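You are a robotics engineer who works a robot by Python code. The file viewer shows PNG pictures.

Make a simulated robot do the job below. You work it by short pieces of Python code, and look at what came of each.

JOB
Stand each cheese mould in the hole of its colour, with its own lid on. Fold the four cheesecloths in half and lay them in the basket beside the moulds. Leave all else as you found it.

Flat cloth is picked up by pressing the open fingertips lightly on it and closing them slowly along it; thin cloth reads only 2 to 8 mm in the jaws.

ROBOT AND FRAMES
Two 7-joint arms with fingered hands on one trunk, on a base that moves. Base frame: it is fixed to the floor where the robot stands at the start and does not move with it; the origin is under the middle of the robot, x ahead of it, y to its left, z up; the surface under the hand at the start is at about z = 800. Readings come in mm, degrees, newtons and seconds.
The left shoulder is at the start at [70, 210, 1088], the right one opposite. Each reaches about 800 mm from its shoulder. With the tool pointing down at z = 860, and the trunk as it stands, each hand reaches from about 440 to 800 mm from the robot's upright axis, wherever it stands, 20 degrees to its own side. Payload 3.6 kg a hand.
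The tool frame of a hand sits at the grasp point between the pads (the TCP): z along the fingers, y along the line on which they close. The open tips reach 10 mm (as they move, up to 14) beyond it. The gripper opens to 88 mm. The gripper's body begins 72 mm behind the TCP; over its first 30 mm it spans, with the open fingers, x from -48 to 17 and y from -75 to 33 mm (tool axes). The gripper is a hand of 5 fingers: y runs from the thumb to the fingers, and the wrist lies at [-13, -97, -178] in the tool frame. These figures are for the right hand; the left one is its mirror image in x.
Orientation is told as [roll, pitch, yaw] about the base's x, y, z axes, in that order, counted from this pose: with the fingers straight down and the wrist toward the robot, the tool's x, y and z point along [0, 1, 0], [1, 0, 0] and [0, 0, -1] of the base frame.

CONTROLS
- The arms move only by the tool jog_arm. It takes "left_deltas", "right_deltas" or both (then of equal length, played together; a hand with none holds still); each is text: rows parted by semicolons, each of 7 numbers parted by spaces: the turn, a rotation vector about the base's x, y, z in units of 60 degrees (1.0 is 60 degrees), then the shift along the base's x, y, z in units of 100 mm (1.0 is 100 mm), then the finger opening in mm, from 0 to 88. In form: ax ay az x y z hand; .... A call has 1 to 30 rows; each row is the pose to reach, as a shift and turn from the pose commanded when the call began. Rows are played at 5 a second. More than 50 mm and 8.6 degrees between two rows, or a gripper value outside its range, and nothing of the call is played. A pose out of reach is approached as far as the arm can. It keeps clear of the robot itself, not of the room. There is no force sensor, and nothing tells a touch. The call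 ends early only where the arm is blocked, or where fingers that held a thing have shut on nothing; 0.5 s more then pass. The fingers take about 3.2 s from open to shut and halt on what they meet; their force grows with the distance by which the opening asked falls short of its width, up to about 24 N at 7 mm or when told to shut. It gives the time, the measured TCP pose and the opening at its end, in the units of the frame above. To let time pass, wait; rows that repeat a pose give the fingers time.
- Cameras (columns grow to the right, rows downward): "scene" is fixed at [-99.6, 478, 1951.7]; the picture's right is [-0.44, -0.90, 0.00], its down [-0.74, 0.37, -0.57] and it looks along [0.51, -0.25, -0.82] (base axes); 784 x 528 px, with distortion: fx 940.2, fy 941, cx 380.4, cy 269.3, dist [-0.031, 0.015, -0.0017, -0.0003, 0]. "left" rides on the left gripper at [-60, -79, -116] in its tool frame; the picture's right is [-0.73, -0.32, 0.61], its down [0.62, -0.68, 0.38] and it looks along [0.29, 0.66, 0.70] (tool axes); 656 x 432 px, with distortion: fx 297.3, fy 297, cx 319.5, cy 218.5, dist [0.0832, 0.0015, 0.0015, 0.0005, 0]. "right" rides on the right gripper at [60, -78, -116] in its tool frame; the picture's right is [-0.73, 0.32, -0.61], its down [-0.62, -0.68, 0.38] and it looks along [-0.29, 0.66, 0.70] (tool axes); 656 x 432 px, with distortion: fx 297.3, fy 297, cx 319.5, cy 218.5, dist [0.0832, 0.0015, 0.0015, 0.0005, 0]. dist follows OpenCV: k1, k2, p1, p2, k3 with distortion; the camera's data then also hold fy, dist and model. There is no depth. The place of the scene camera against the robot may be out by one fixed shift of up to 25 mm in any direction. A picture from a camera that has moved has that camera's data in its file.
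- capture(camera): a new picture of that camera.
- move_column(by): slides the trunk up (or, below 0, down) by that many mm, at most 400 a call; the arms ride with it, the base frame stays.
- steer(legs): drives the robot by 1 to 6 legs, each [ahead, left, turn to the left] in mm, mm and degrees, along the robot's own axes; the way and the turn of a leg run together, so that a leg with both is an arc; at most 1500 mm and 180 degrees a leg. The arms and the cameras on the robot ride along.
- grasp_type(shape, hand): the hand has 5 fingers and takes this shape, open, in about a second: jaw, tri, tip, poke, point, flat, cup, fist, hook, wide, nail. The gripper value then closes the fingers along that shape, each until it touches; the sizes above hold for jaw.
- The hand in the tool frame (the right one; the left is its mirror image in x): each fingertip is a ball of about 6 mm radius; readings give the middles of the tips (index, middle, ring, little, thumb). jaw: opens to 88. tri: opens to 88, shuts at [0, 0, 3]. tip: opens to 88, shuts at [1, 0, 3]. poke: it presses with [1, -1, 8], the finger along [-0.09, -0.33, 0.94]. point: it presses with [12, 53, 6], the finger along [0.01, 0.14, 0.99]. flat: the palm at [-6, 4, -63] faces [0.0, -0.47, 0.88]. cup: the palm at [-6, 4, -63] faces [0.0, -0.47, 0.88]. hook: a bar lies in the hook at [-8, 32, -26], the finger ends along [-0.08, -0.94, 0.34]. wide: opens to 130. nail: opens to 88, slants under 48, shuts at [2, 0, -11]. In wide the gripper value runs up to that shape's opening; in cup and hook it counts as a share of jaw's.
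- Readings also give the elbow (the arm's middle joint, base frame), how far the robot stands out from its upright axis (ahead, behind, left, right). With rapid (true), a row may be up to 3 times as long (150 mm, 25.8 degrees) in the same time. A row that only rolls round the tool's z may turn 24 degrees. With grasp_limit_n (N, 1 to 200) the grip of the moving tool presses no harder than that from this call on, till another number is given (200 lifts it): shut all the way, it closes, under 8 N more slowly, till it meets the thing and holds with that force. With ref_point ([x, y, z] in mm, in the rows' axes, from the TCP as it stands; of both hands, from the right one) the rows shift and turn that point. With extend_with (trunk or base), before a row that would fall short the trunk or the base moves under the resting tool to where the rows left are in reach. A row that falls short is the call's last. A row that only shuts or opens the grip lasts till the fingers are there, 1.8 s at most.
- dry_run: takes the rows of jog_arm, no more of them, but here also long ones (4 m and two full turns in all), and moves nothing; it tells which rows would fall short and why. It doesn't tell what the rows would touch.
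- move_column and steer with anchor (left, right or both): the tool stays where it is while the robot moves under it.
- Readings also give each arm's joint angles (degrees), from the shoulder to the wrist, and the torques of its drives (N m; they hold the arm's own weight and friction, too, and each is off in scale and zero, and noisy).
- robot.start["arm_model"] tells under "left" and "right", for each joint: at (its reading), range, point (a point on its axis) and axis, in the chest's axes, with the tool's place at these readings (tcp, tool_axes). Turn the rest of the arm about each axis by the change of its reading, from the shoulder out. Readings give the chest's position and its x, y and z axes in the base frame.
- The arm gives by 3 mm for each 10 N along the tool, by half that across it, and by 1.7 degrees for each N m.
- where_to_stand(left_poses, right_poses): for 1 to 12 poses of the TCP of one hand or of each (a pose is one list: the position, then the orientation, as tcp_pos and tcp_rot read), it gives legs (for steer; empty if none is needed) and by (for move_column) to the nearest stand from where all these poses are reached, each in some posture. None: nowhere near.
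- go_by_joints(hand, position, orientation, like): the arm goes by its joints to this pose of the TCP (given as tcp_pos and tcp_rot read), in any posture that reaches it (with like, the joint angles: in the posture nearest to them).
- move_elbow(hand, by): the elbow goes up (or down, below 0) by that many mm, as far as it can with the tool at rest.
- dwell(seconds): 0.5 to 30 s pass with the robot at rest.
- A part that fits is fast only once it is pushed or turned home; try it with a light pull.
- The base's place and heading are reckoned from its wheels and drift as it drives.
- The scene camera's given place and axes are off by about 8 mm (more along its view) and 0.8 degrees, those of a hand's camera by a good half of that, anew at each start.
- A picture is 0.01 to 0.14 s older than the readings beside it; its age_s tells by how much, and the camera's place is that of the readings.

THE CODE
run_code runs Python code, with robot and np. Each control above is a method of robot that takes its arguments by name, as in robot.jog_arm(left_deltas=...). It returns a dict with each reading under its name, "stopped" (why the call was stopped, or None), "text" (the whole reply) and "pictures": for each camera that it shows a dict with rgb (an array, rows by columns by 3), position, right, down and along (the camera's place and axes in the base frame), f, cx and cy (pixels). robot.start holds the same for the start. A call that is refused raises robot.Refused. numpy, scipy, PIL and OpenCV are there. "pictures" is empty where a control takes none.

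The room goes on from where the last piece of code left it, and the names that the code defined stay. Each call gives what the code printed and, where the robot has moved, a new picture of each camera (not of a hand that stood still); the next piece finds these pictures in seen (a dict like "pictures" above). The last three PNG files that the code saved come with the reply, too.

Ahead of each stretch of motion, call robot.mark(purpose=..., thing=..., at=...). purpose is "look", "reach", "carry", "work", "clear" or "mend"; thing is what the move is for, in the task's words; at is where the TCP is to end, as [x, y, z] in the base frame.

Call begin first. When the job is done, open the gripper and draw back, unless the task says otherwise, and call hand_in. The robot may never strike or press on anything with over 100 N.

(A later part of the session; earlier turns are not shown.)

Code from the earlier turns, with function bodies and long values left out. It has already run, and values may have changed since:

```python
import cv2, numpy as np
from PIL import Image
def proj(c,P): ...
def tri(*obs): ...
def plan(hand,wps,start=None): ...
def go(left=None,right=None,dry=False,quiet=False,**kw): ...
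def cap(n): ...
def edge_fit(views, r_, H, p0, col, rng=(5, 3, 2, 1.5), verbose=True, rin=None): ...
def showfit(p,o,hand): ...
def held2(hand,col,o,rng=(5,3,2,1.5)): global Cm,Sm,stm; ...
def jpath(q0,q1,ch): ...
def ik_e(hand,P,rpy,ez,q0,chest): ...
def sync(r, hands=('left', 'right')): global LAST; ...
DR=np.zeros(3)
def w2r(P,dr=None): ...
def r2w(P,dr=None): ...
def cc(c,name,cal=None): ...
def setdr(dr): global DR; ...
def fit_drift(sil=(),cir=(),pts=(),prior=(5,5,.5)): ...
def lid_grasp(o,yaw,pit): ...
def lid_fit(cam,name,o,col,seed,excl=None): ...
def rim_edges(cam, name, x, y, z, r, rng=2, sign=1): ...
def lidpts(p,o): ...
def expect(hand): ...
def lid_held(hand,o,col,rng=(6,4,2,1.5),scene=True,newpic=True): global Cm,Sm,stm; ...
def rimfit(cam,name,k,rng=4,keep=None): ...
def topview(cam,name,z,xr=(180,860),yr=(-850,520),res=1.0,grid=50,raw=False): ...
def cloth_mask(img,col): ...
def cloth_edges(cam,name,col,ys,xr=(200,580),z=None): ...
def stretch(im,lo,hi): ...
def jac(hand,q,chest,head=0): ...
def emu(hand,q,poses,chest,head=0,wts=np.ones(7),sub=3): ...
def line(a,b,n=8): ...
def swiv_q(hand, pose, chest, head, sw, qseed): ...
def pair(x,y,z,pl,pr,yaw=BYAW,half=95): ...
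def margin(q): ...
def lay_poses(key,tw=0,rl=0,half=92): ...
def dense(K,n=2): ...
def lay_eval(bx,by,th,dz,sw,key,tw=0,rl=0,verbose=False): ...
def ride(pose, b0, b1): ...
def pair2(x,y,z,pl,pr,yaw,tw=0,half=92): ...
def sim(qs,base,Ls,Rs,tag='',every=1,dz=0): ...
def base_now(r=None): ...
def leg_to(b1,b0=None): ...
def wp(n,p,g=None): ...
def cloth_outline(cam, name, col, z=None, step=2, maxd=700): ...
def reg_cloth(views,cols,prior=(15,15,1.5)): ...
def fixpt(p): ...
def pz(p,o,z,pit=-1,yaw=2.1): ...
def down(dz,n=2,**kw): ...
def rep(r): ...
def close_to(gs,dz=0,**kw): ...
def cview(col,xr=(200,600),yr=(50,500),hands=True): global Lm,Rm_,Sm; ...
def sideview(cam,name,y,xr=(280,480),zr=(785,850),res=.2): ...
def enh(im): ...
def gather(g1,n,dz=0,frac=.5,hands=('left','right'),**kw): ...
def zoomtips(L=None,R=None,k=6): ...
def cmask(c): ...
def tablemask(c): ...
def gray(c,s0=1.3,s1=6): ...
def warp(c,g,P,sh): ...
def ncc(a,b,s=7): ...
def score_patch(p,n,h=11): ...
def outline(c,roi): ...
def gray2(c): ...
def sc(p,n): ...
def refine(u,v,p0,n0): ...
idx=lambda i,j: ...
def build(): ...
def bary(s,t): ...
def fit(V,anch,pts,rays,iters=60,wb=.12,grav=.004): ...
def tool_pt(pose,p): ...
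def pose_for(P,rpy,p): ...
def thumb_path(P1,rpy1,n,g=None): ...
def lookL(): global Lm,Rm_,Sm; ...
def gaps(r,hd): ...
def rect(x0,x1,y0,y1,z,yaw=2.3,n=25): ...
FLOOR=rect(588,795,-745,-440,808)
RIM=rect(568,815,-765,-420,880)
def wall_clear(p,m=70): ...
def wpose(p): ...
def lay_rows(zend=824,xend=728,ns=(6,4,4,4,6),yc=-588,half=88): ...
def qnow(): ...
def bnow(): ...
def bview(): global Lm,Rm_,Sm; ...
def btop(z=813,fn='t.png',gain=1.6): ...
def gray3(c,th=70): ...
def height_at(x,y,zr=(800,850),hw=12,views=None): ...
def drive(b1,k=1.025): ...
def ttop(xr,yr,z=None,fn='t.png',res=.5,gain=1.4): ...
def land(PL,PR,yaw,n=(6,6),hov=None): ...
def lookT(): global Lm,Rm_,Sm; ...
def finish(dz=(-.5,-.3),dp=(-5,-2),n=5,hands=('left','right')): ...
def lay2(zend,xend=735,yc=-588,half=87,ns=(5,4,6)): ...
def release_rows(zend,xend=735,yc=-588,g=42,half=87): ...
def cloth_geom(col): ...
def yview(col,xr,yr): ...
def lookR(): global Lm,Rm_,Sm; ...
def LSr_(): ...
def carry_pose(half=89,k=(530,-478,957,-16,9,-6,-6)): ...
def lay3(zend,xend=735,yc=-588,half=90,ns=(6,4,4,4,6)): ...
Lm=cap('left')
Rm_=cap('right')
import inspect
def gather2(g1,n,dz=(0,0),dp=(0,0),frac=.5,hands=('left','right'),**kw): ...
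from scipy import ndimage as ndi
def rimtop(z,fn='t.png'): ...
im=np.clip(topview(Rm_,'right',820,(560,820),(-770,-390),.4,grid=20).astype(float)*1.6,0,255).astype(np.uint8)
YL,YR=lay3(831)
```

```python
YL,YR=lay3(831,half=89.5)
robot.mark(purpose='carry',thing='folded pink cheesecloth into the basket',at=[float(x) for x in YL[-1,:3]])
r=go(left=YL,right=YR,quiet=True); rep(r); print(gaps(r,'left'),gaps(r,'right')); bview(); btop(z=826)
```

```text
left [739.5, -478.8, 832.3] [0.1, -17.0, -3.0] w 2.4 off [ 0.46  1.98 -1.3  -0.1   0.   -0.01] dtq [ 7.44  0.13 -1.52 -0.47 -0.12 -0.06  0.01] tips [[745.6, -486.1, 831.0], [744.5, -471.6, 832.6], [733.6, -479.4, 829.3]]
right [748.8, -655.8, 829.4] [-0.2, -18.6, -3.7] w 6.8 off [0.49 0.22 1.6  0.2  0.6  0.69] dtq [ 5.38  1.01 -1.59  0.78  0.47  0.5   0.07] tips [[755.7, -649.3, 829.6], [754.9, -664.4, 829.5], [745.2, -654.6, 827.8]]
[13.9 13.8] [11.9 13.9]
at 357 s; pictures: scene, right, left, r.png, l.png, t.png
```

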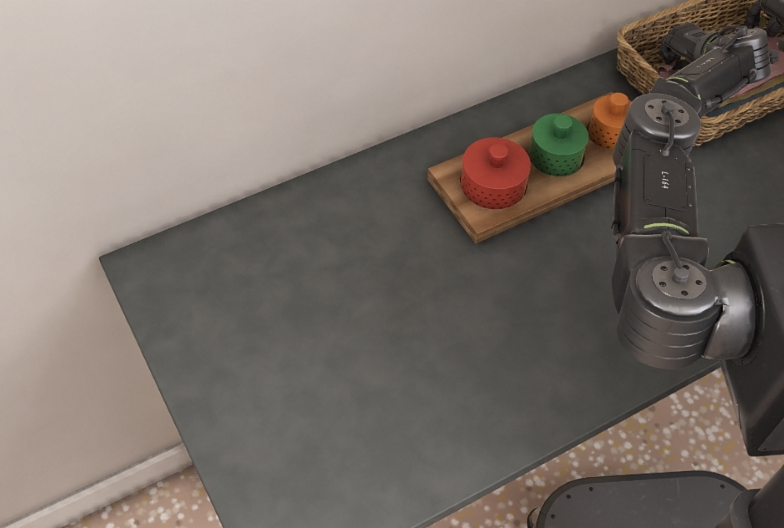

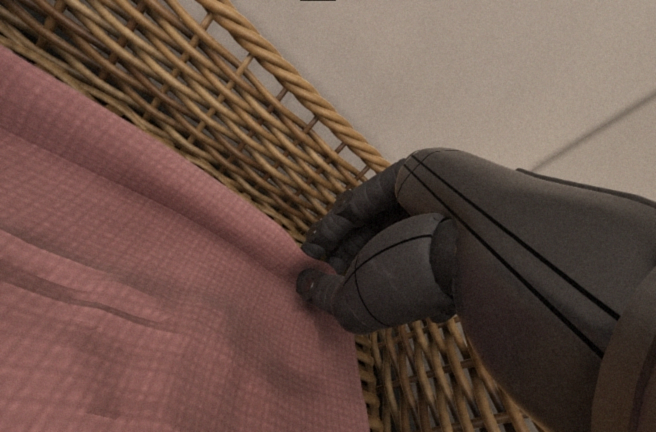

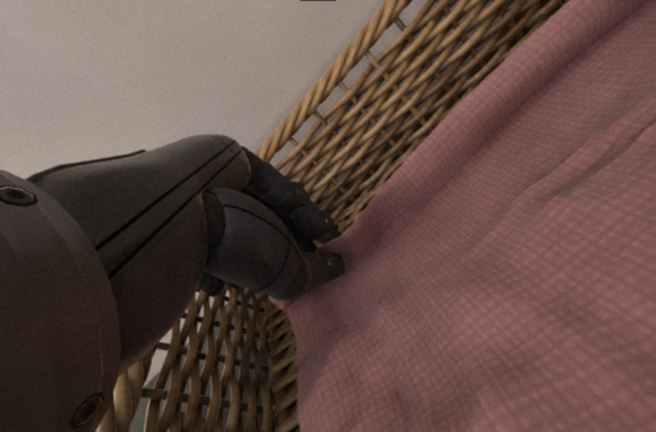

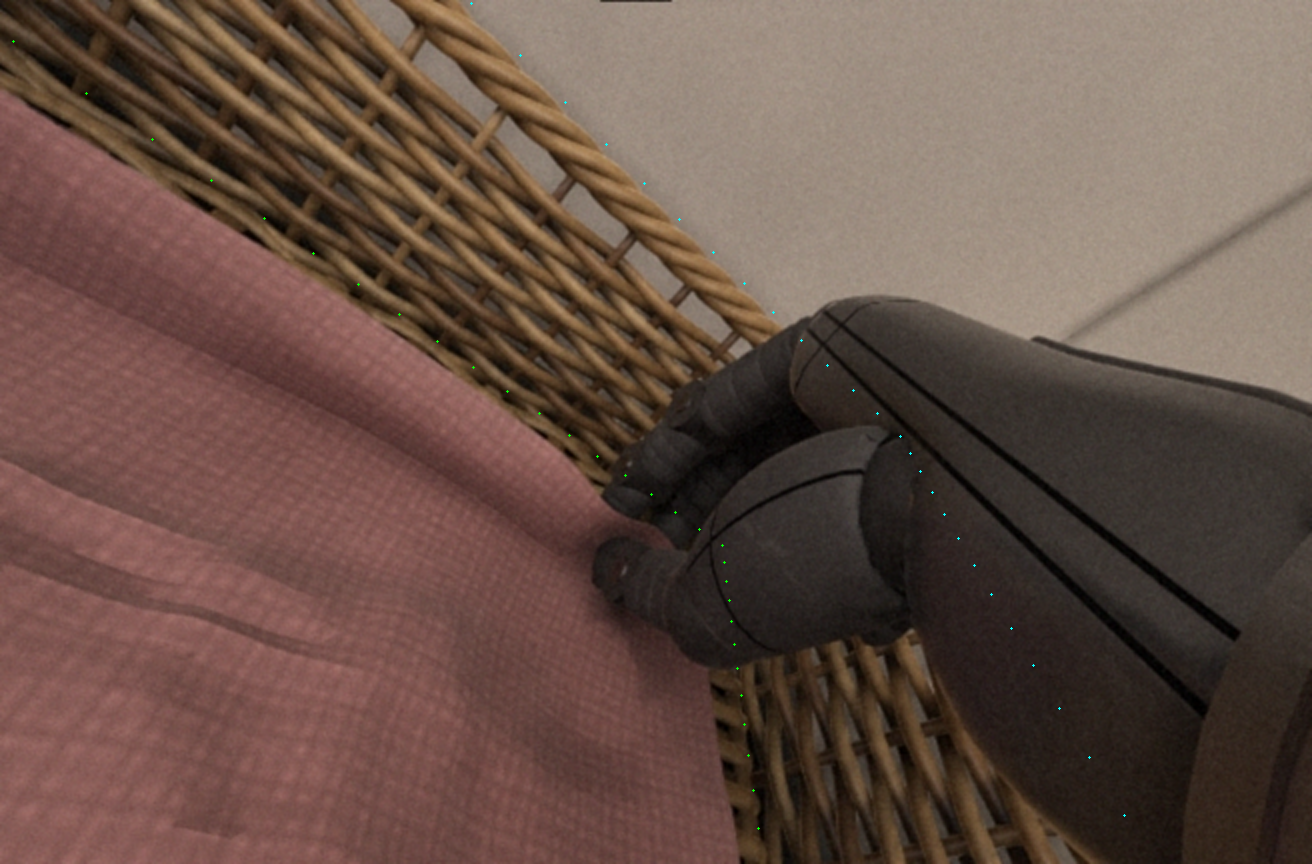

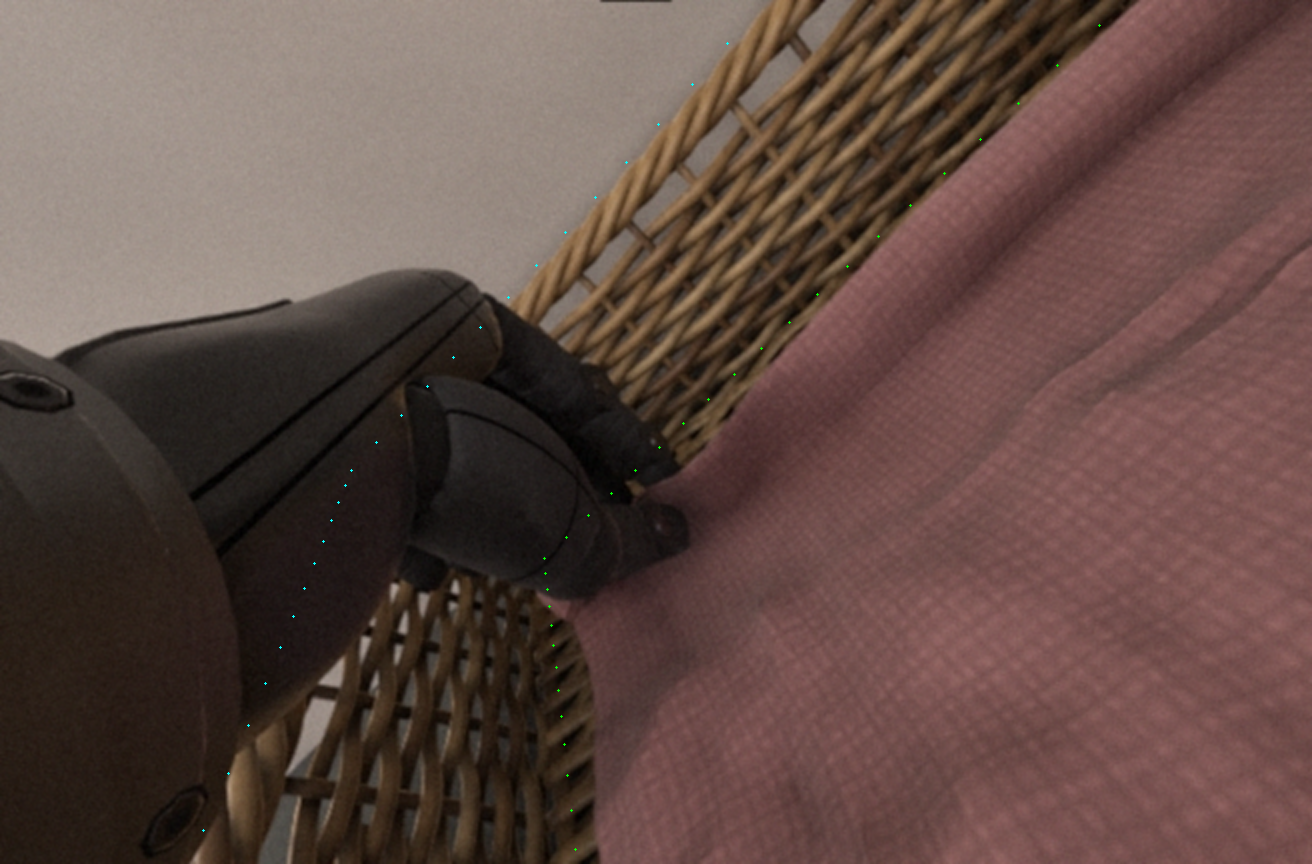

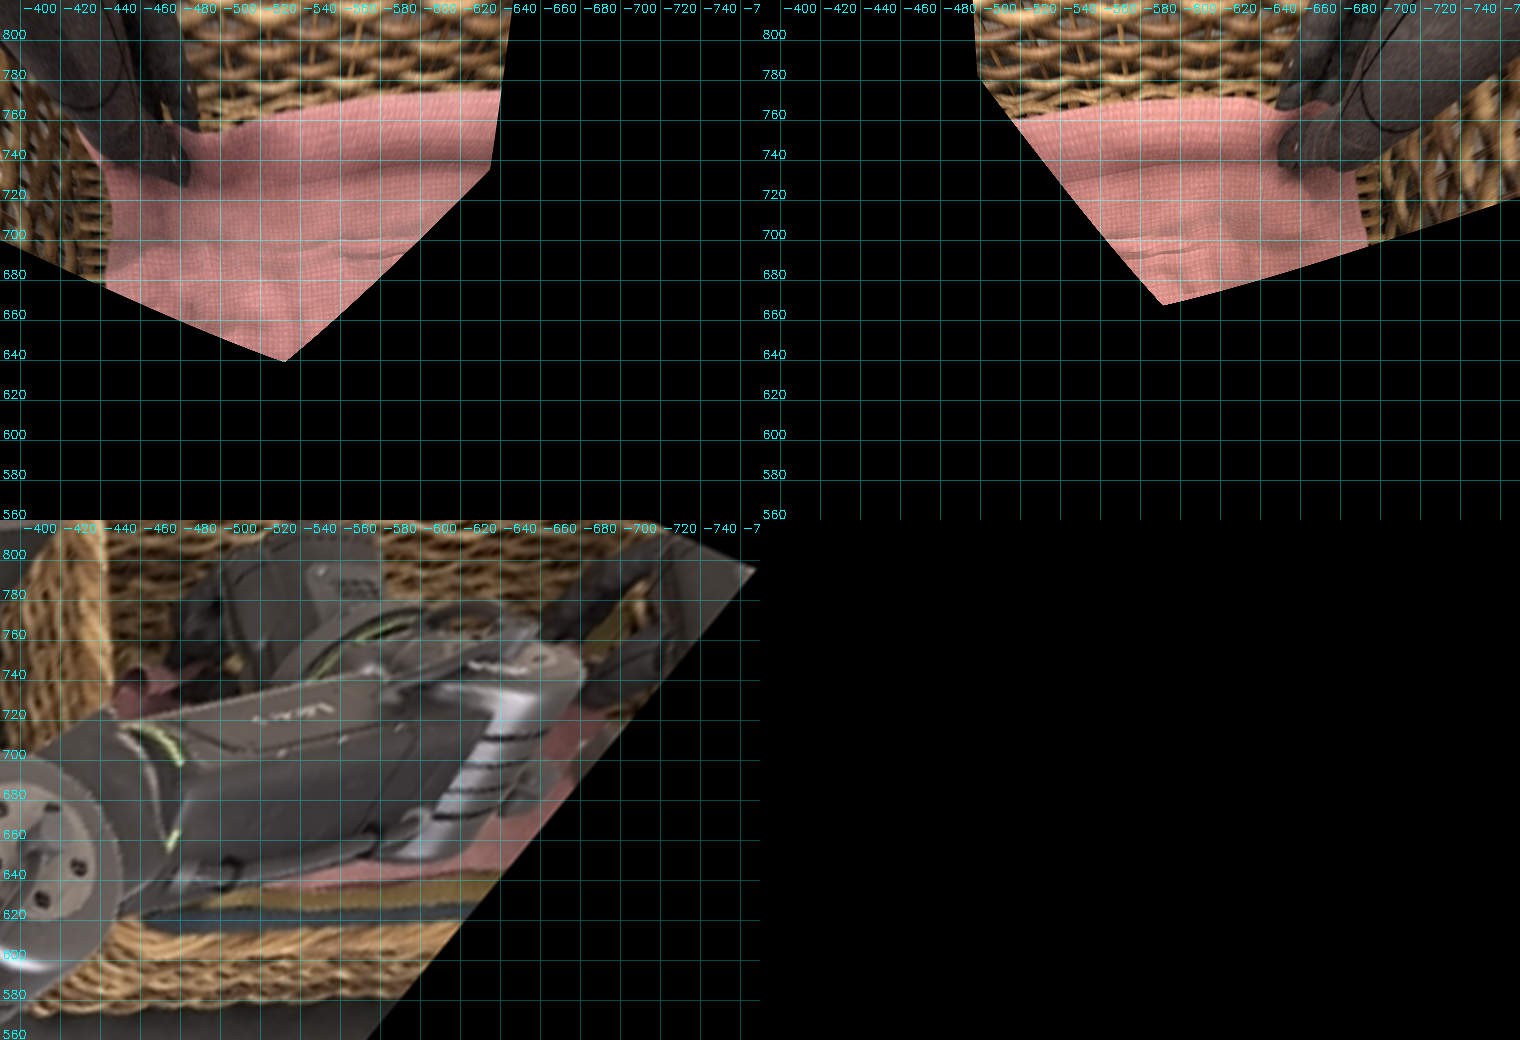

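```python
YL,YR=release_rows(831,half=89.5)
robot.mark(purpose='clear',thing='pink cheesecloth',at=[float(x) for x in YL[-1,:3]])
r=go(left=YL,right=YR,quiet=True); rep(r); bview(); btop(z=826)
```

```text
left [677.0, -479.1, 939.4] [0.2, -11.1, -4.8] w 40.5 off [-0.04  1.52 -1.4  -0.2   0.1  -0.21] dtq [ 6.36  0.61  0.01 -1.74 -0.08 -0.06 -0.06] tips [[702.8, -489.2, 941.7], [704.5, -473.8, 940.8], [650.6, -477.1, 932.0]]
right [685.4, -656.0, 937.5] [-0.5, 5.2, -5.5] w 40.8 off [ 0.89 -0.33  0.5   0.5   0.8   0.49] dtq [ 5.04 -0.86 -0.84 -0.98  0.43  0.41  0.03] tips [[712.9, -651.5, 931.6], [711.0, -664.8, 932.0], [657.0, -653.5, 938.3]]
at 361 s; pictures: scene, right, left, r.png, l.png, t.png
```

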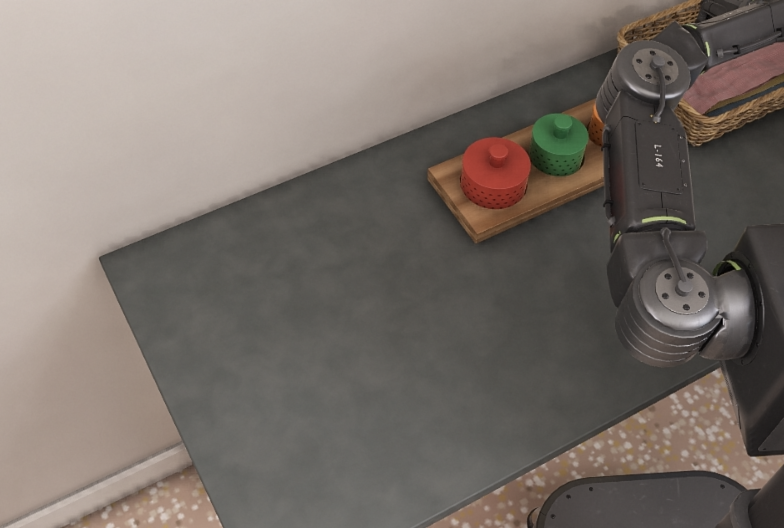

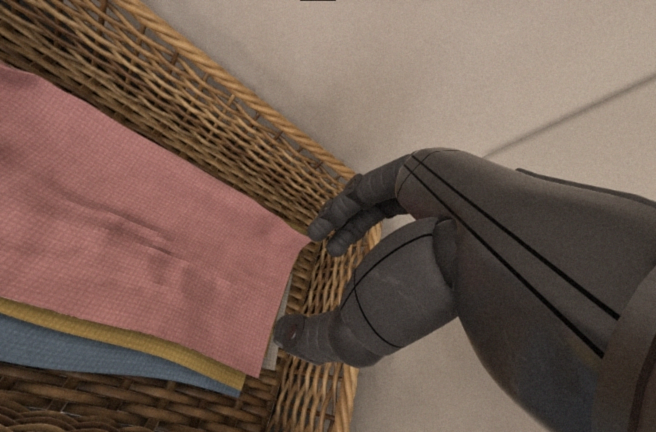

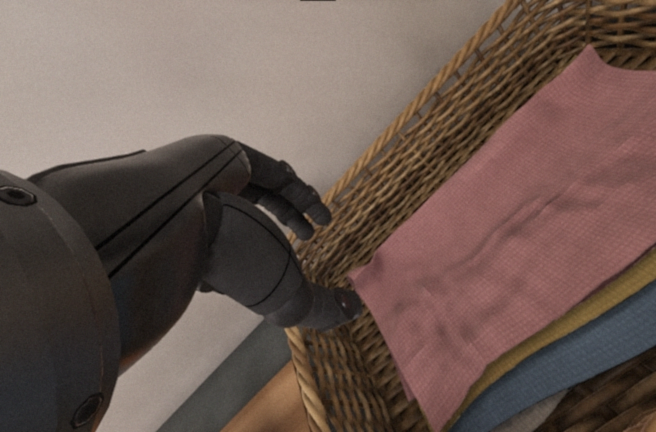

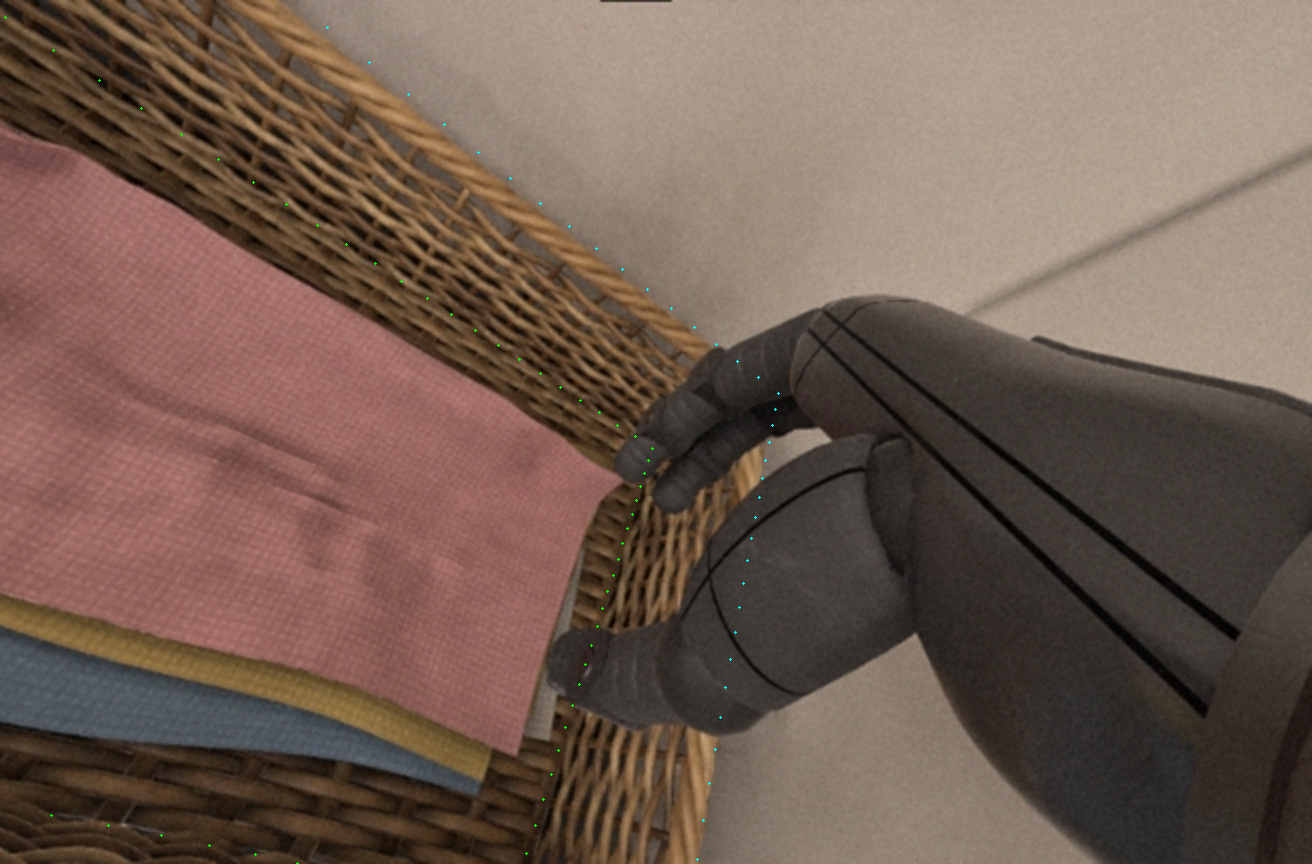

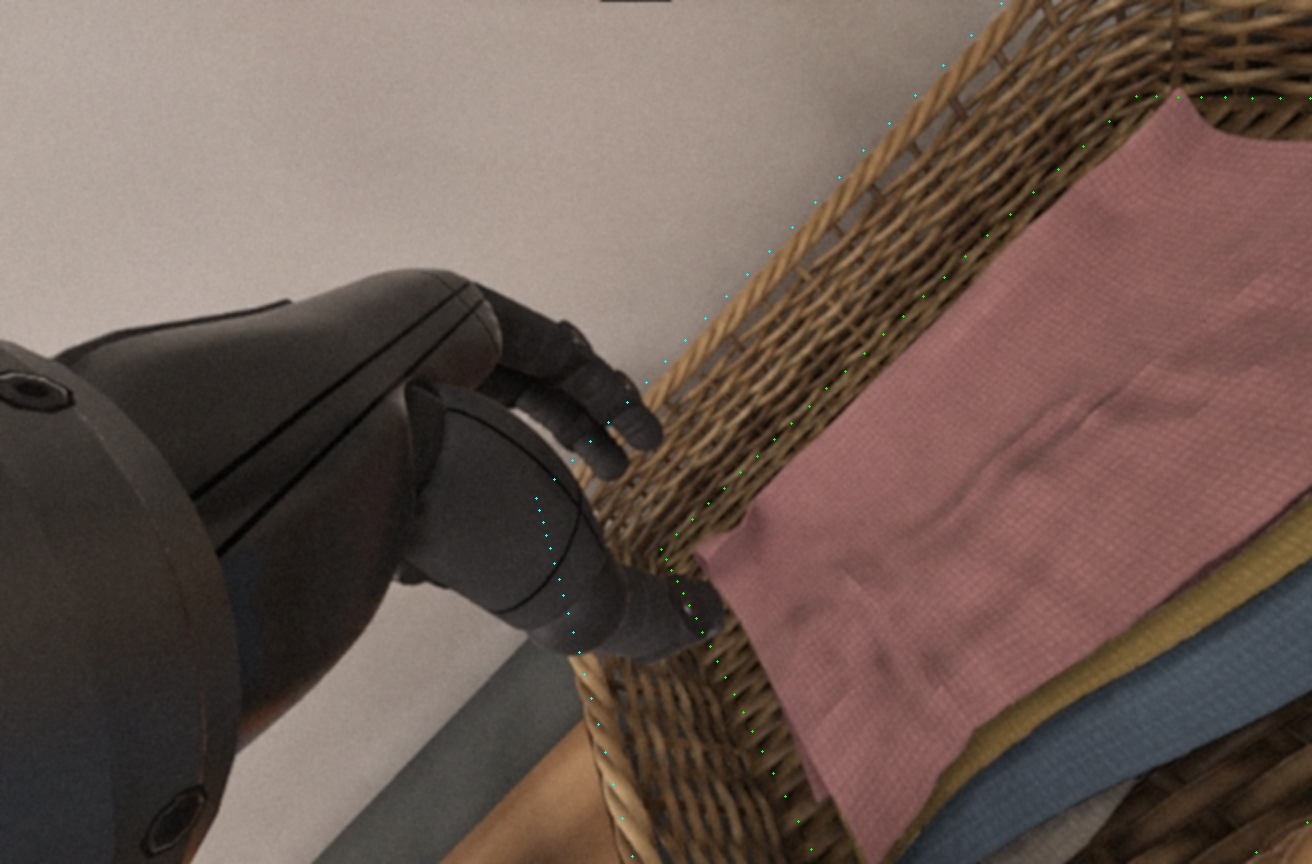

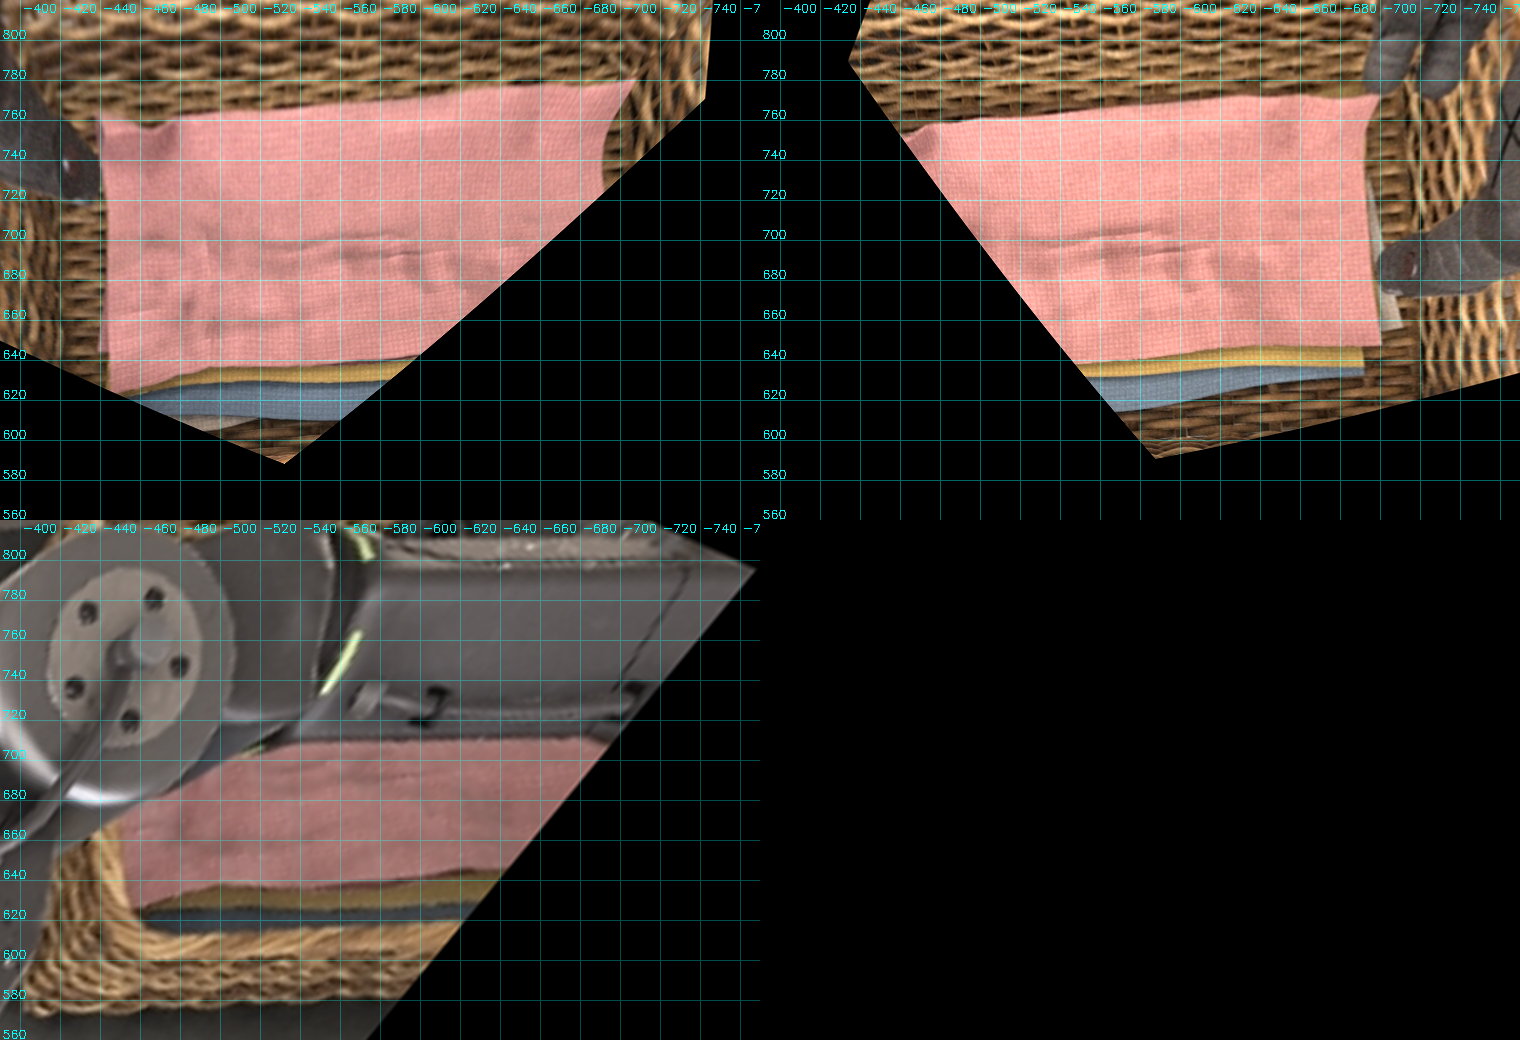

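```python
for y in (-520,-560,-600,-640,-670):
    print(y,[(x,float(height_at(x,y,(805,865),hw=8)[0]),height_at(x,y,(805,865),hw=8)[1]) for x in (655,680,705,730,750)])
ims=[np.clip(topview(c,n,824,(590,800),(-730,-410),.3,grid=0).astype(float)*1.5,0,255).astype(np.uint8) for c,n in((Lm,'left'),(Rm_,'right'))]
Image.fromarray(np.vstack(ims)).save('t.png')
```

```text
-520 [(655, 822.2, 0.11), (680, 826.2, 0.46), (705, 819.8, 0.52), (730, 818.6, 0.39), (750, 830.2, 0.91)]
-560 [(655, 841.0, 0.51), (680, 825.4, 0.52), (705, 821.4, 0.86), (730, 817.8, 0.48), (750, 834.6, 0.9)]
-600 [(655, 826.2, 0.47), (680, 824.6, 0.72), (705, 820.2, 0.88), (730, 818.2, 0.41), (750, 838.2, 0.72)]
-640 [(655, 805.0, 0.0), (680, 820.2, 0.28), (705, 821.4, 0.62), (730, 819.0, 0.39), (750, 843.0, 0.88)]
-670 [(655, 805.0, 0.0), (680, 805.0, 0.0), (705, 823.4, 0.45), (730, 821.0, 0.33), (750, 843.8, 0.87)]
at 361 s; pictures: t.png
```

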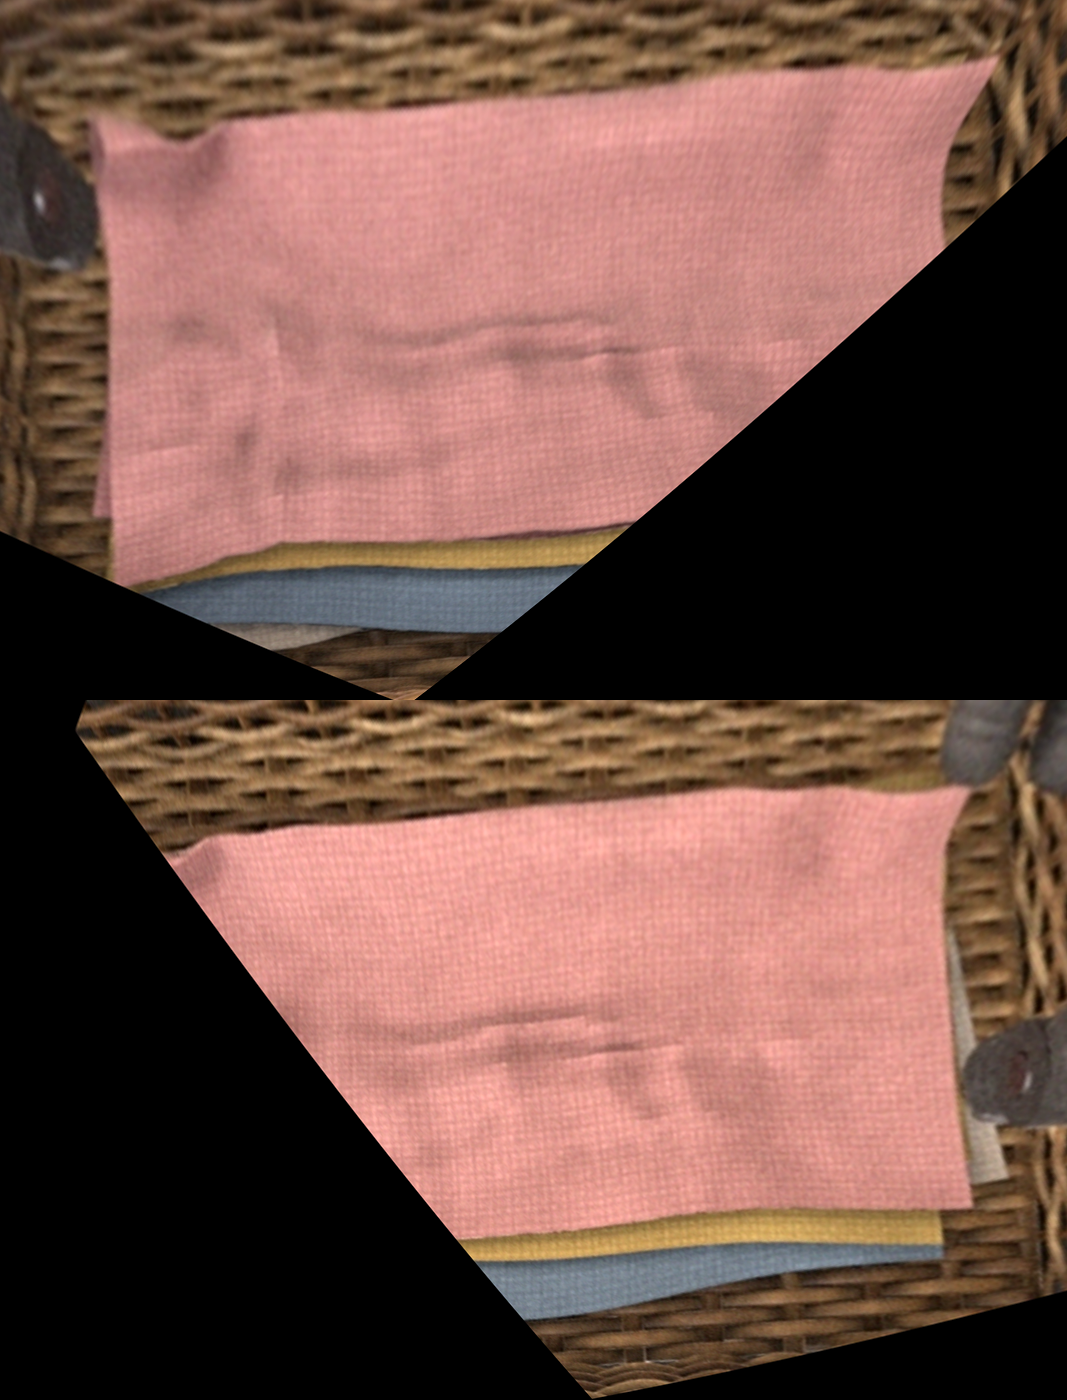

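```python
for y in (-500,-540,-580,-620,-660):
    print(y,[(x,float(h[0]),h[1]) for x in range(724,766,5) for h in [height_at(x,y,(812,865),hw=4)]])
a=np.clip(Lm['rgb'][10:130,500:656].astype(float)*1.8,0,255).astype(np.uint8); b=np.clip(Lm['rgb'][230:350,310:466].astype(float)*1.8,0,255).astype(np.uint8); c=np.clip(Rm_['rgb'][180:300,200:356].astype(float)*1.8,0,255).astype(np.uint8)
Image.fromarray(np.vstack([np.hstack([a,b]),np.hstack([c,c*0])])).resize((1560,1200),Image.BICUBIC).save('t.png')
```

```text
-500 [(724, 820.4, 0.29), (729, 821.2, 0.34), (734, 821.6, 0.52), (739, 845.6, 0.46), (744, 841.2, 0.73), (749, 835.6, 0.9), (754, 829.6, 0.91), (759, 821.6, 0.88), (764, 860.4, 0.64)]
-540 [(724, 818.0, 0.42), (729, 818.4, 0.47), (734, 820.4, 0.44), (739, 859.6, 0.5), (744, 844.4, 0.62), (749, 838.4, 0.82), (754, 832.8, 0.96), (759, 834.8, 0.96), (764, 817.2, 0.91)]
-580 [(724, 836.8, 0.41), (729, 818.0, 0.48), (734, 818.4, 0.53), (739, 849.2, 0.45), (744, 846.8, 0.42), (749, 842.0, 0.64), (754, 836.0, 0.91), (759, 831.2, 0.82), (764, 830.0, 0.96)]
-620 [(724, 817.6, 0.46), (729, 818.0, 0.63), (734, 864.0, 0.74), (739, 856.0, 0.58), (744, 822.8, 0.43), (749, 847.6, 0.71), (754, 842.8, 0.9), (759, 836.8, 0.96), (764, 836.8, 0.94)]
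-660 [(724, 820.0, 0.56), (729, 818.4, 0.61), (734, 818.8, 0.44), (739, 846.8, 0.42), (744, 864.8, 0.53), (749, 848.8, 0.72), (754, 843.6, 0.87), (759, 839.6, 0.93), (764, 847.2, 0.96)]
at 361 s; pictures: t.png
```

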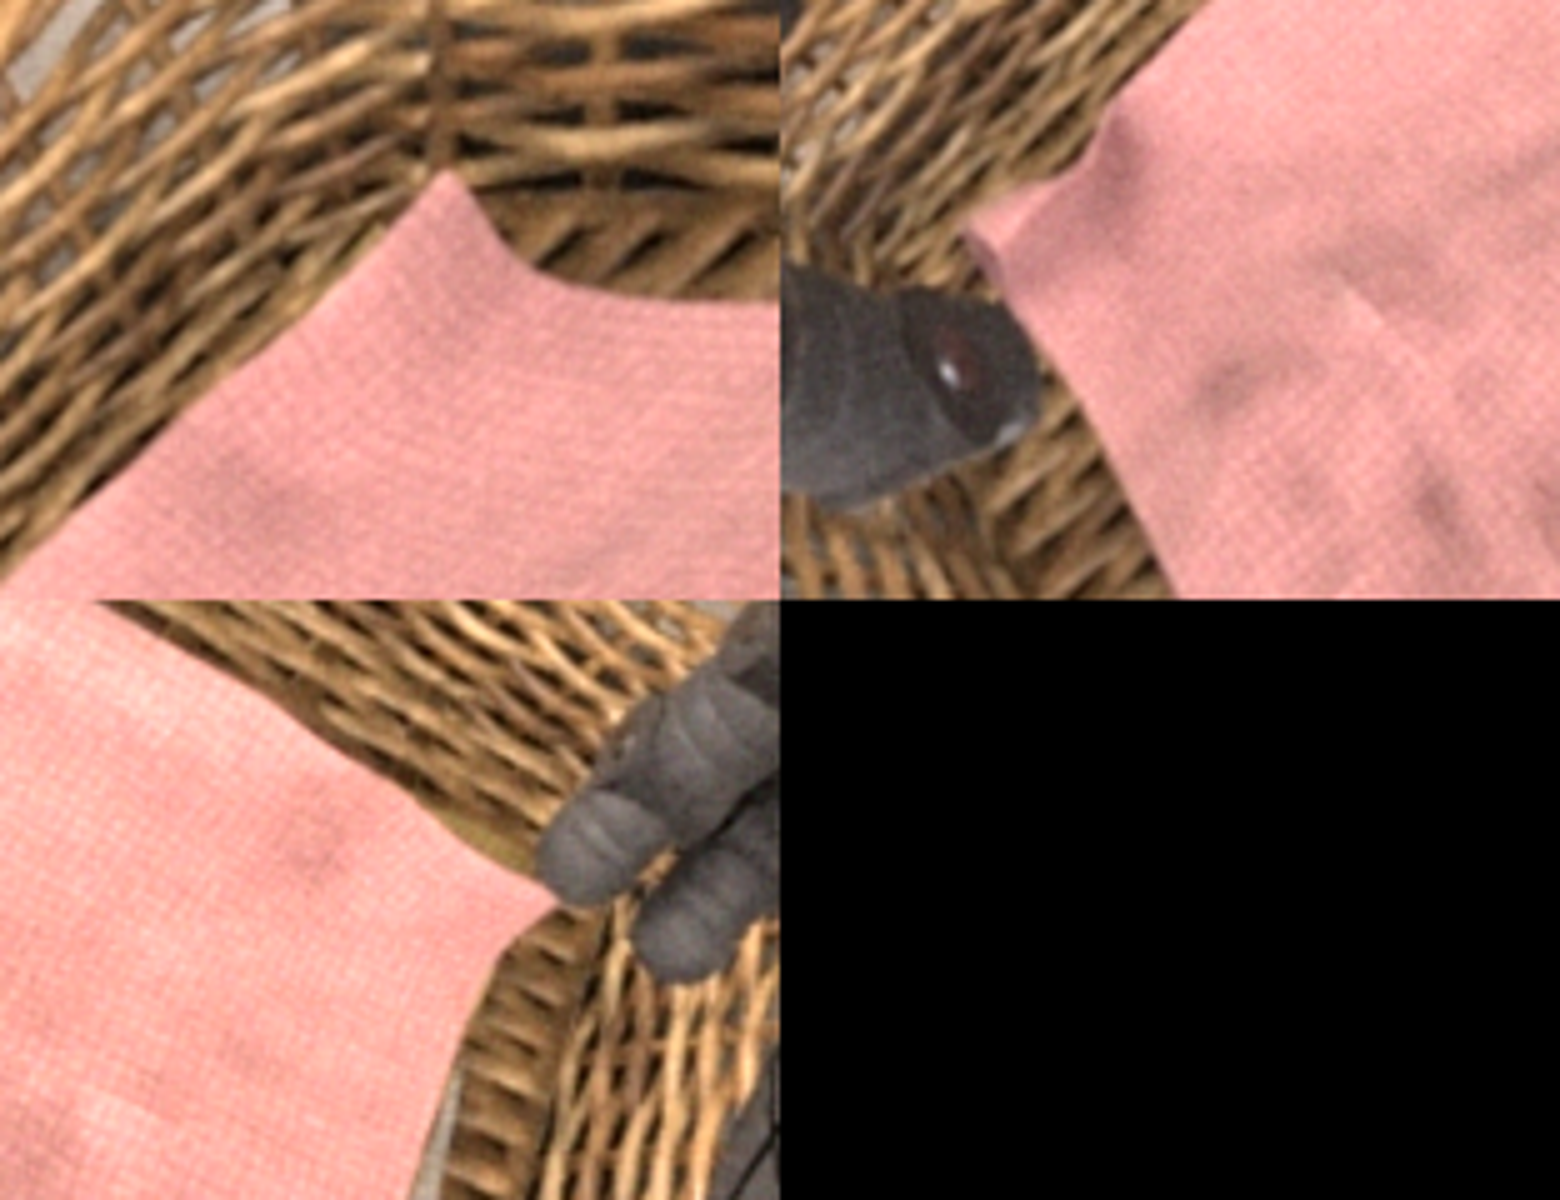

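```python
cL,cR=cc(Lm,'left'),cc(Rm_,'right')
print(tri((cL,589.4,44.4),(cR,312,241)))
print(tri((cL,377,250),(cR,36,73)))
print(cL['position'],cR['position'])
# texture-only matching near the far edge, with slanted patches
def slant(x,y,hwx=6,hwy=16):
    gL,gR=gray3(Lm),gray3(Rm_); best=(-1,)
    A,B=[t.ravel() for t in np.meshgrid(np.arange(-hwx,hwx+.1,.6),np.arange(-hwy,hwy+.1,.6))]; n=int(np.sqrt(1)) 
    shp=(len(np.arange(-hwy,hwy+.1,.6)),len(np.arange(-hwx,hwx+.1,.6)))
    for z in np.arange(812,850,.4):
        for s in (-.3,0,.3,.6,1,1.5):
            P=np.c_[x+A/np.hypot(1,s),y+B,z+s*A/np.hypot(1,s)]; w=[]
            for c,g in((cL,gL),(cR,gR)):
                q=proj(c,P); t=ndi.map_coordinates(g,[q[:,1],q[:,0]],order=1).reshape(shp); t=t-t.mean(0); w.append(t/(t.std()+1e-6))
            v=np.mean(w[0]*w[1])
            if v>best[0]: best=(round(float(v),2),round(float(z),1),s)
    return best
for y in (-530,-590,-650): print(y,[(x,)+slant(x,y) for x in range(715,765,7)])
```

```text
(array([ 760.6, -692.1,  844.3]), [0.7, 0.7])
(array([ 751.1, -480.4,  837.7]), [1.3, 1.3])
[ 563.76 -526.91 1038.99] [ 625.57 -590.55 1058.4 ]
-530 [(715, 0.37, 818.0, 0), (722, 0.33, 817.6, 0), (729, 0.41, 818.8, 0.3), (736, 0.44, 821.2, 0.3), (743, 0.39, 825.6, 1.5), (750, 0.45, 834.8, 0.3), (757, 0.56, 826.4, 1.5), (764, 0.63, 839.6, -0.3)]
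-590 [(715, 0.55, 816.8, 0), (722, 0.35, 817.2, 0), (729, 0.43, 818.4, 0), (736, 0.38, 819.2, 0.3), (743, 0.27, 823.2, 1), (750, 0.49, 832.4, 1), (757, 0.65, 834.4, 0), (764, 0.73, 832.4, -0.3)]
-650 [(715, 0.45, 820.0, -0.3), (722, 0.4, 819.2, 0), (729, 0.43, 819.2, 0), (736, 0.29, 819.6, 0), (743, 0.34, 822.8, 0.6), (750, 0.54, 823.2, -0.3), (757, 0.78, 840.0, 0.3), (764, 0.75, 841.6, 1)]
at 361 s; pictures: none, as the robot has not moved
```

```python
K1=[wpose(p) for p in pair2(590,-535,968,-17,8,-1,-7,half=91)]; K2=[wpose(p) for p in pair2(510,-470,980,-20,9,-6,-6,half=93)]
YL=plan('left',[wp(5,K1[0],62),wp(5,K2[0],86)]); YR=plan('right',[wp(5,K1[1],62),wp(5,K2[1],86)])
print(YL.round(0)); sim(qnow(),bnow(),YL[:,:6],YR[:,:6],'back',2)
```

```text
[[ 671. -474.  941.    0.  -11.   -5.   43.]
 [ 657. -464.  947.    0.  -13.   -6.   47.]
 [ 638. -451.  955.    0.  -14.   -6.   52.]
 [ 617. -437.  963.    0.  -16.   -7.   57.]
 [ 599. -424.  968.    0.  -17.   -7.   62.]
 [ 582. -410.  971.    0.  -18.   -8.   67.]
 [ 563. -392.  975.    0.  -19.   -9.   74.]
 [ 545. -376.  977.    0.  -19.  -10.   80.]
 [ 532. -363.  979.    0.  -20.  -11.   84.]
 [ 527. -358.  980.    0.  -20.  -11.   86.]]
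back min wall clearance 39 max err 0.1 0.3
   L [ 102.    2. -104.   75.   55.  -80.   95.] R [ 101.   27. -104.   51.   99.  -59.    8.] [ 293. -629. 1135.] 93
   L [ 113.    5. -113.   92.   59.  -80.  107.] R [ 107.   36. -108.   72.   95.  -60.   22.] [ 253. -658. 1158.] 65
   L [ 121.    7. -117.  105.   61.  -80.  116.] R [ 112.   42. -109.   87.   91.  -62.   34.] [ 223. -674. 1171.] 51
   L [ 128.    9. -119.  118.   62.  -80.  124.] R [ 117.   46. -110.  102.   88.  -65.   46.] [ 196. -685. 1182.] 41
   L [ 132.   10. -120.  125.   63.  -80.  128.] R [ 119.   48. -110.  109.   87.  -67.   52.] [ 185. -688. 1186.] 39
at 361 s; pictures: none, as the robot has not moved
```

```python
K1=[wpose(p) for p in pair2(590,-530,968,-19,8,-1,-7,half=91)]; K2=[wpose(p) for p in pair2(515,-462,978,-22,9,-6,-6,half=93)]
YL=plan('left',[wp(5,K1[0],62),wp(5,K2[0],86)]); YR=plan('right',[wp(5,K1[1],62),wp(5,K2[1],86)])
robot.mark(purpose='clear',thing='basket and cheesecloths',at=[float(x) for x in YL[-1,:3]])
r=go(left=YL,right=YR,quiet=True); rep(r)
Lm=cap('left'); Rm_=cap('right'); Sm=cap('scene')
Image.fromarray(np.clip(Sm['rgb'][60:260,410:690].astype(float)*1.15,0,255).astype(np.uint8)).resize((1400,1000),Image.BICUBIC).save('s.png')
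Image.fromarray(np.clip(Rm_['rgb'].astype(float)*1.4,0,255).astype(np.uint8)).resize((1312,864),Image.BICUBIC).save('r.png')
Image.fromarray(np.clip(Lm['rgb'].astype(float)*1.4,0,255).astype(np.uint8)).resize((1312,864),Image.BICUBIC).save('l.png')
```

```text
left [532.0, -351.5, 979.6] [0.0, -21.8, -11.1] w 79.9 off [-0.26  1.25 -1.6   0.   -0.2  -0.21] dtq [ 1.18  2.57 -1.46 -3.63  0.08 -0.57 -0.06] tips [[575.0, -366.9, 995.7], [578.9, -354.0, 994.8], [486.5, -342.8, 959.9]]
right [513.5, -535.5, 977.4] [-0.3, 8.1, -11.7] w 85.7 off [1.01 0.05 0.6  0.3  0.9  0.39] dtq [-0.32 -1.75  0.52 -1.37  0.29  0.12 -0.05] tips [[562.2, -537.0, 967.9], [558.2, -552.7, 967.6], [465.3, -525.1, 983.0]]
at 364 s; pictures: scene, right, left, s.png, r.png, l.png
```

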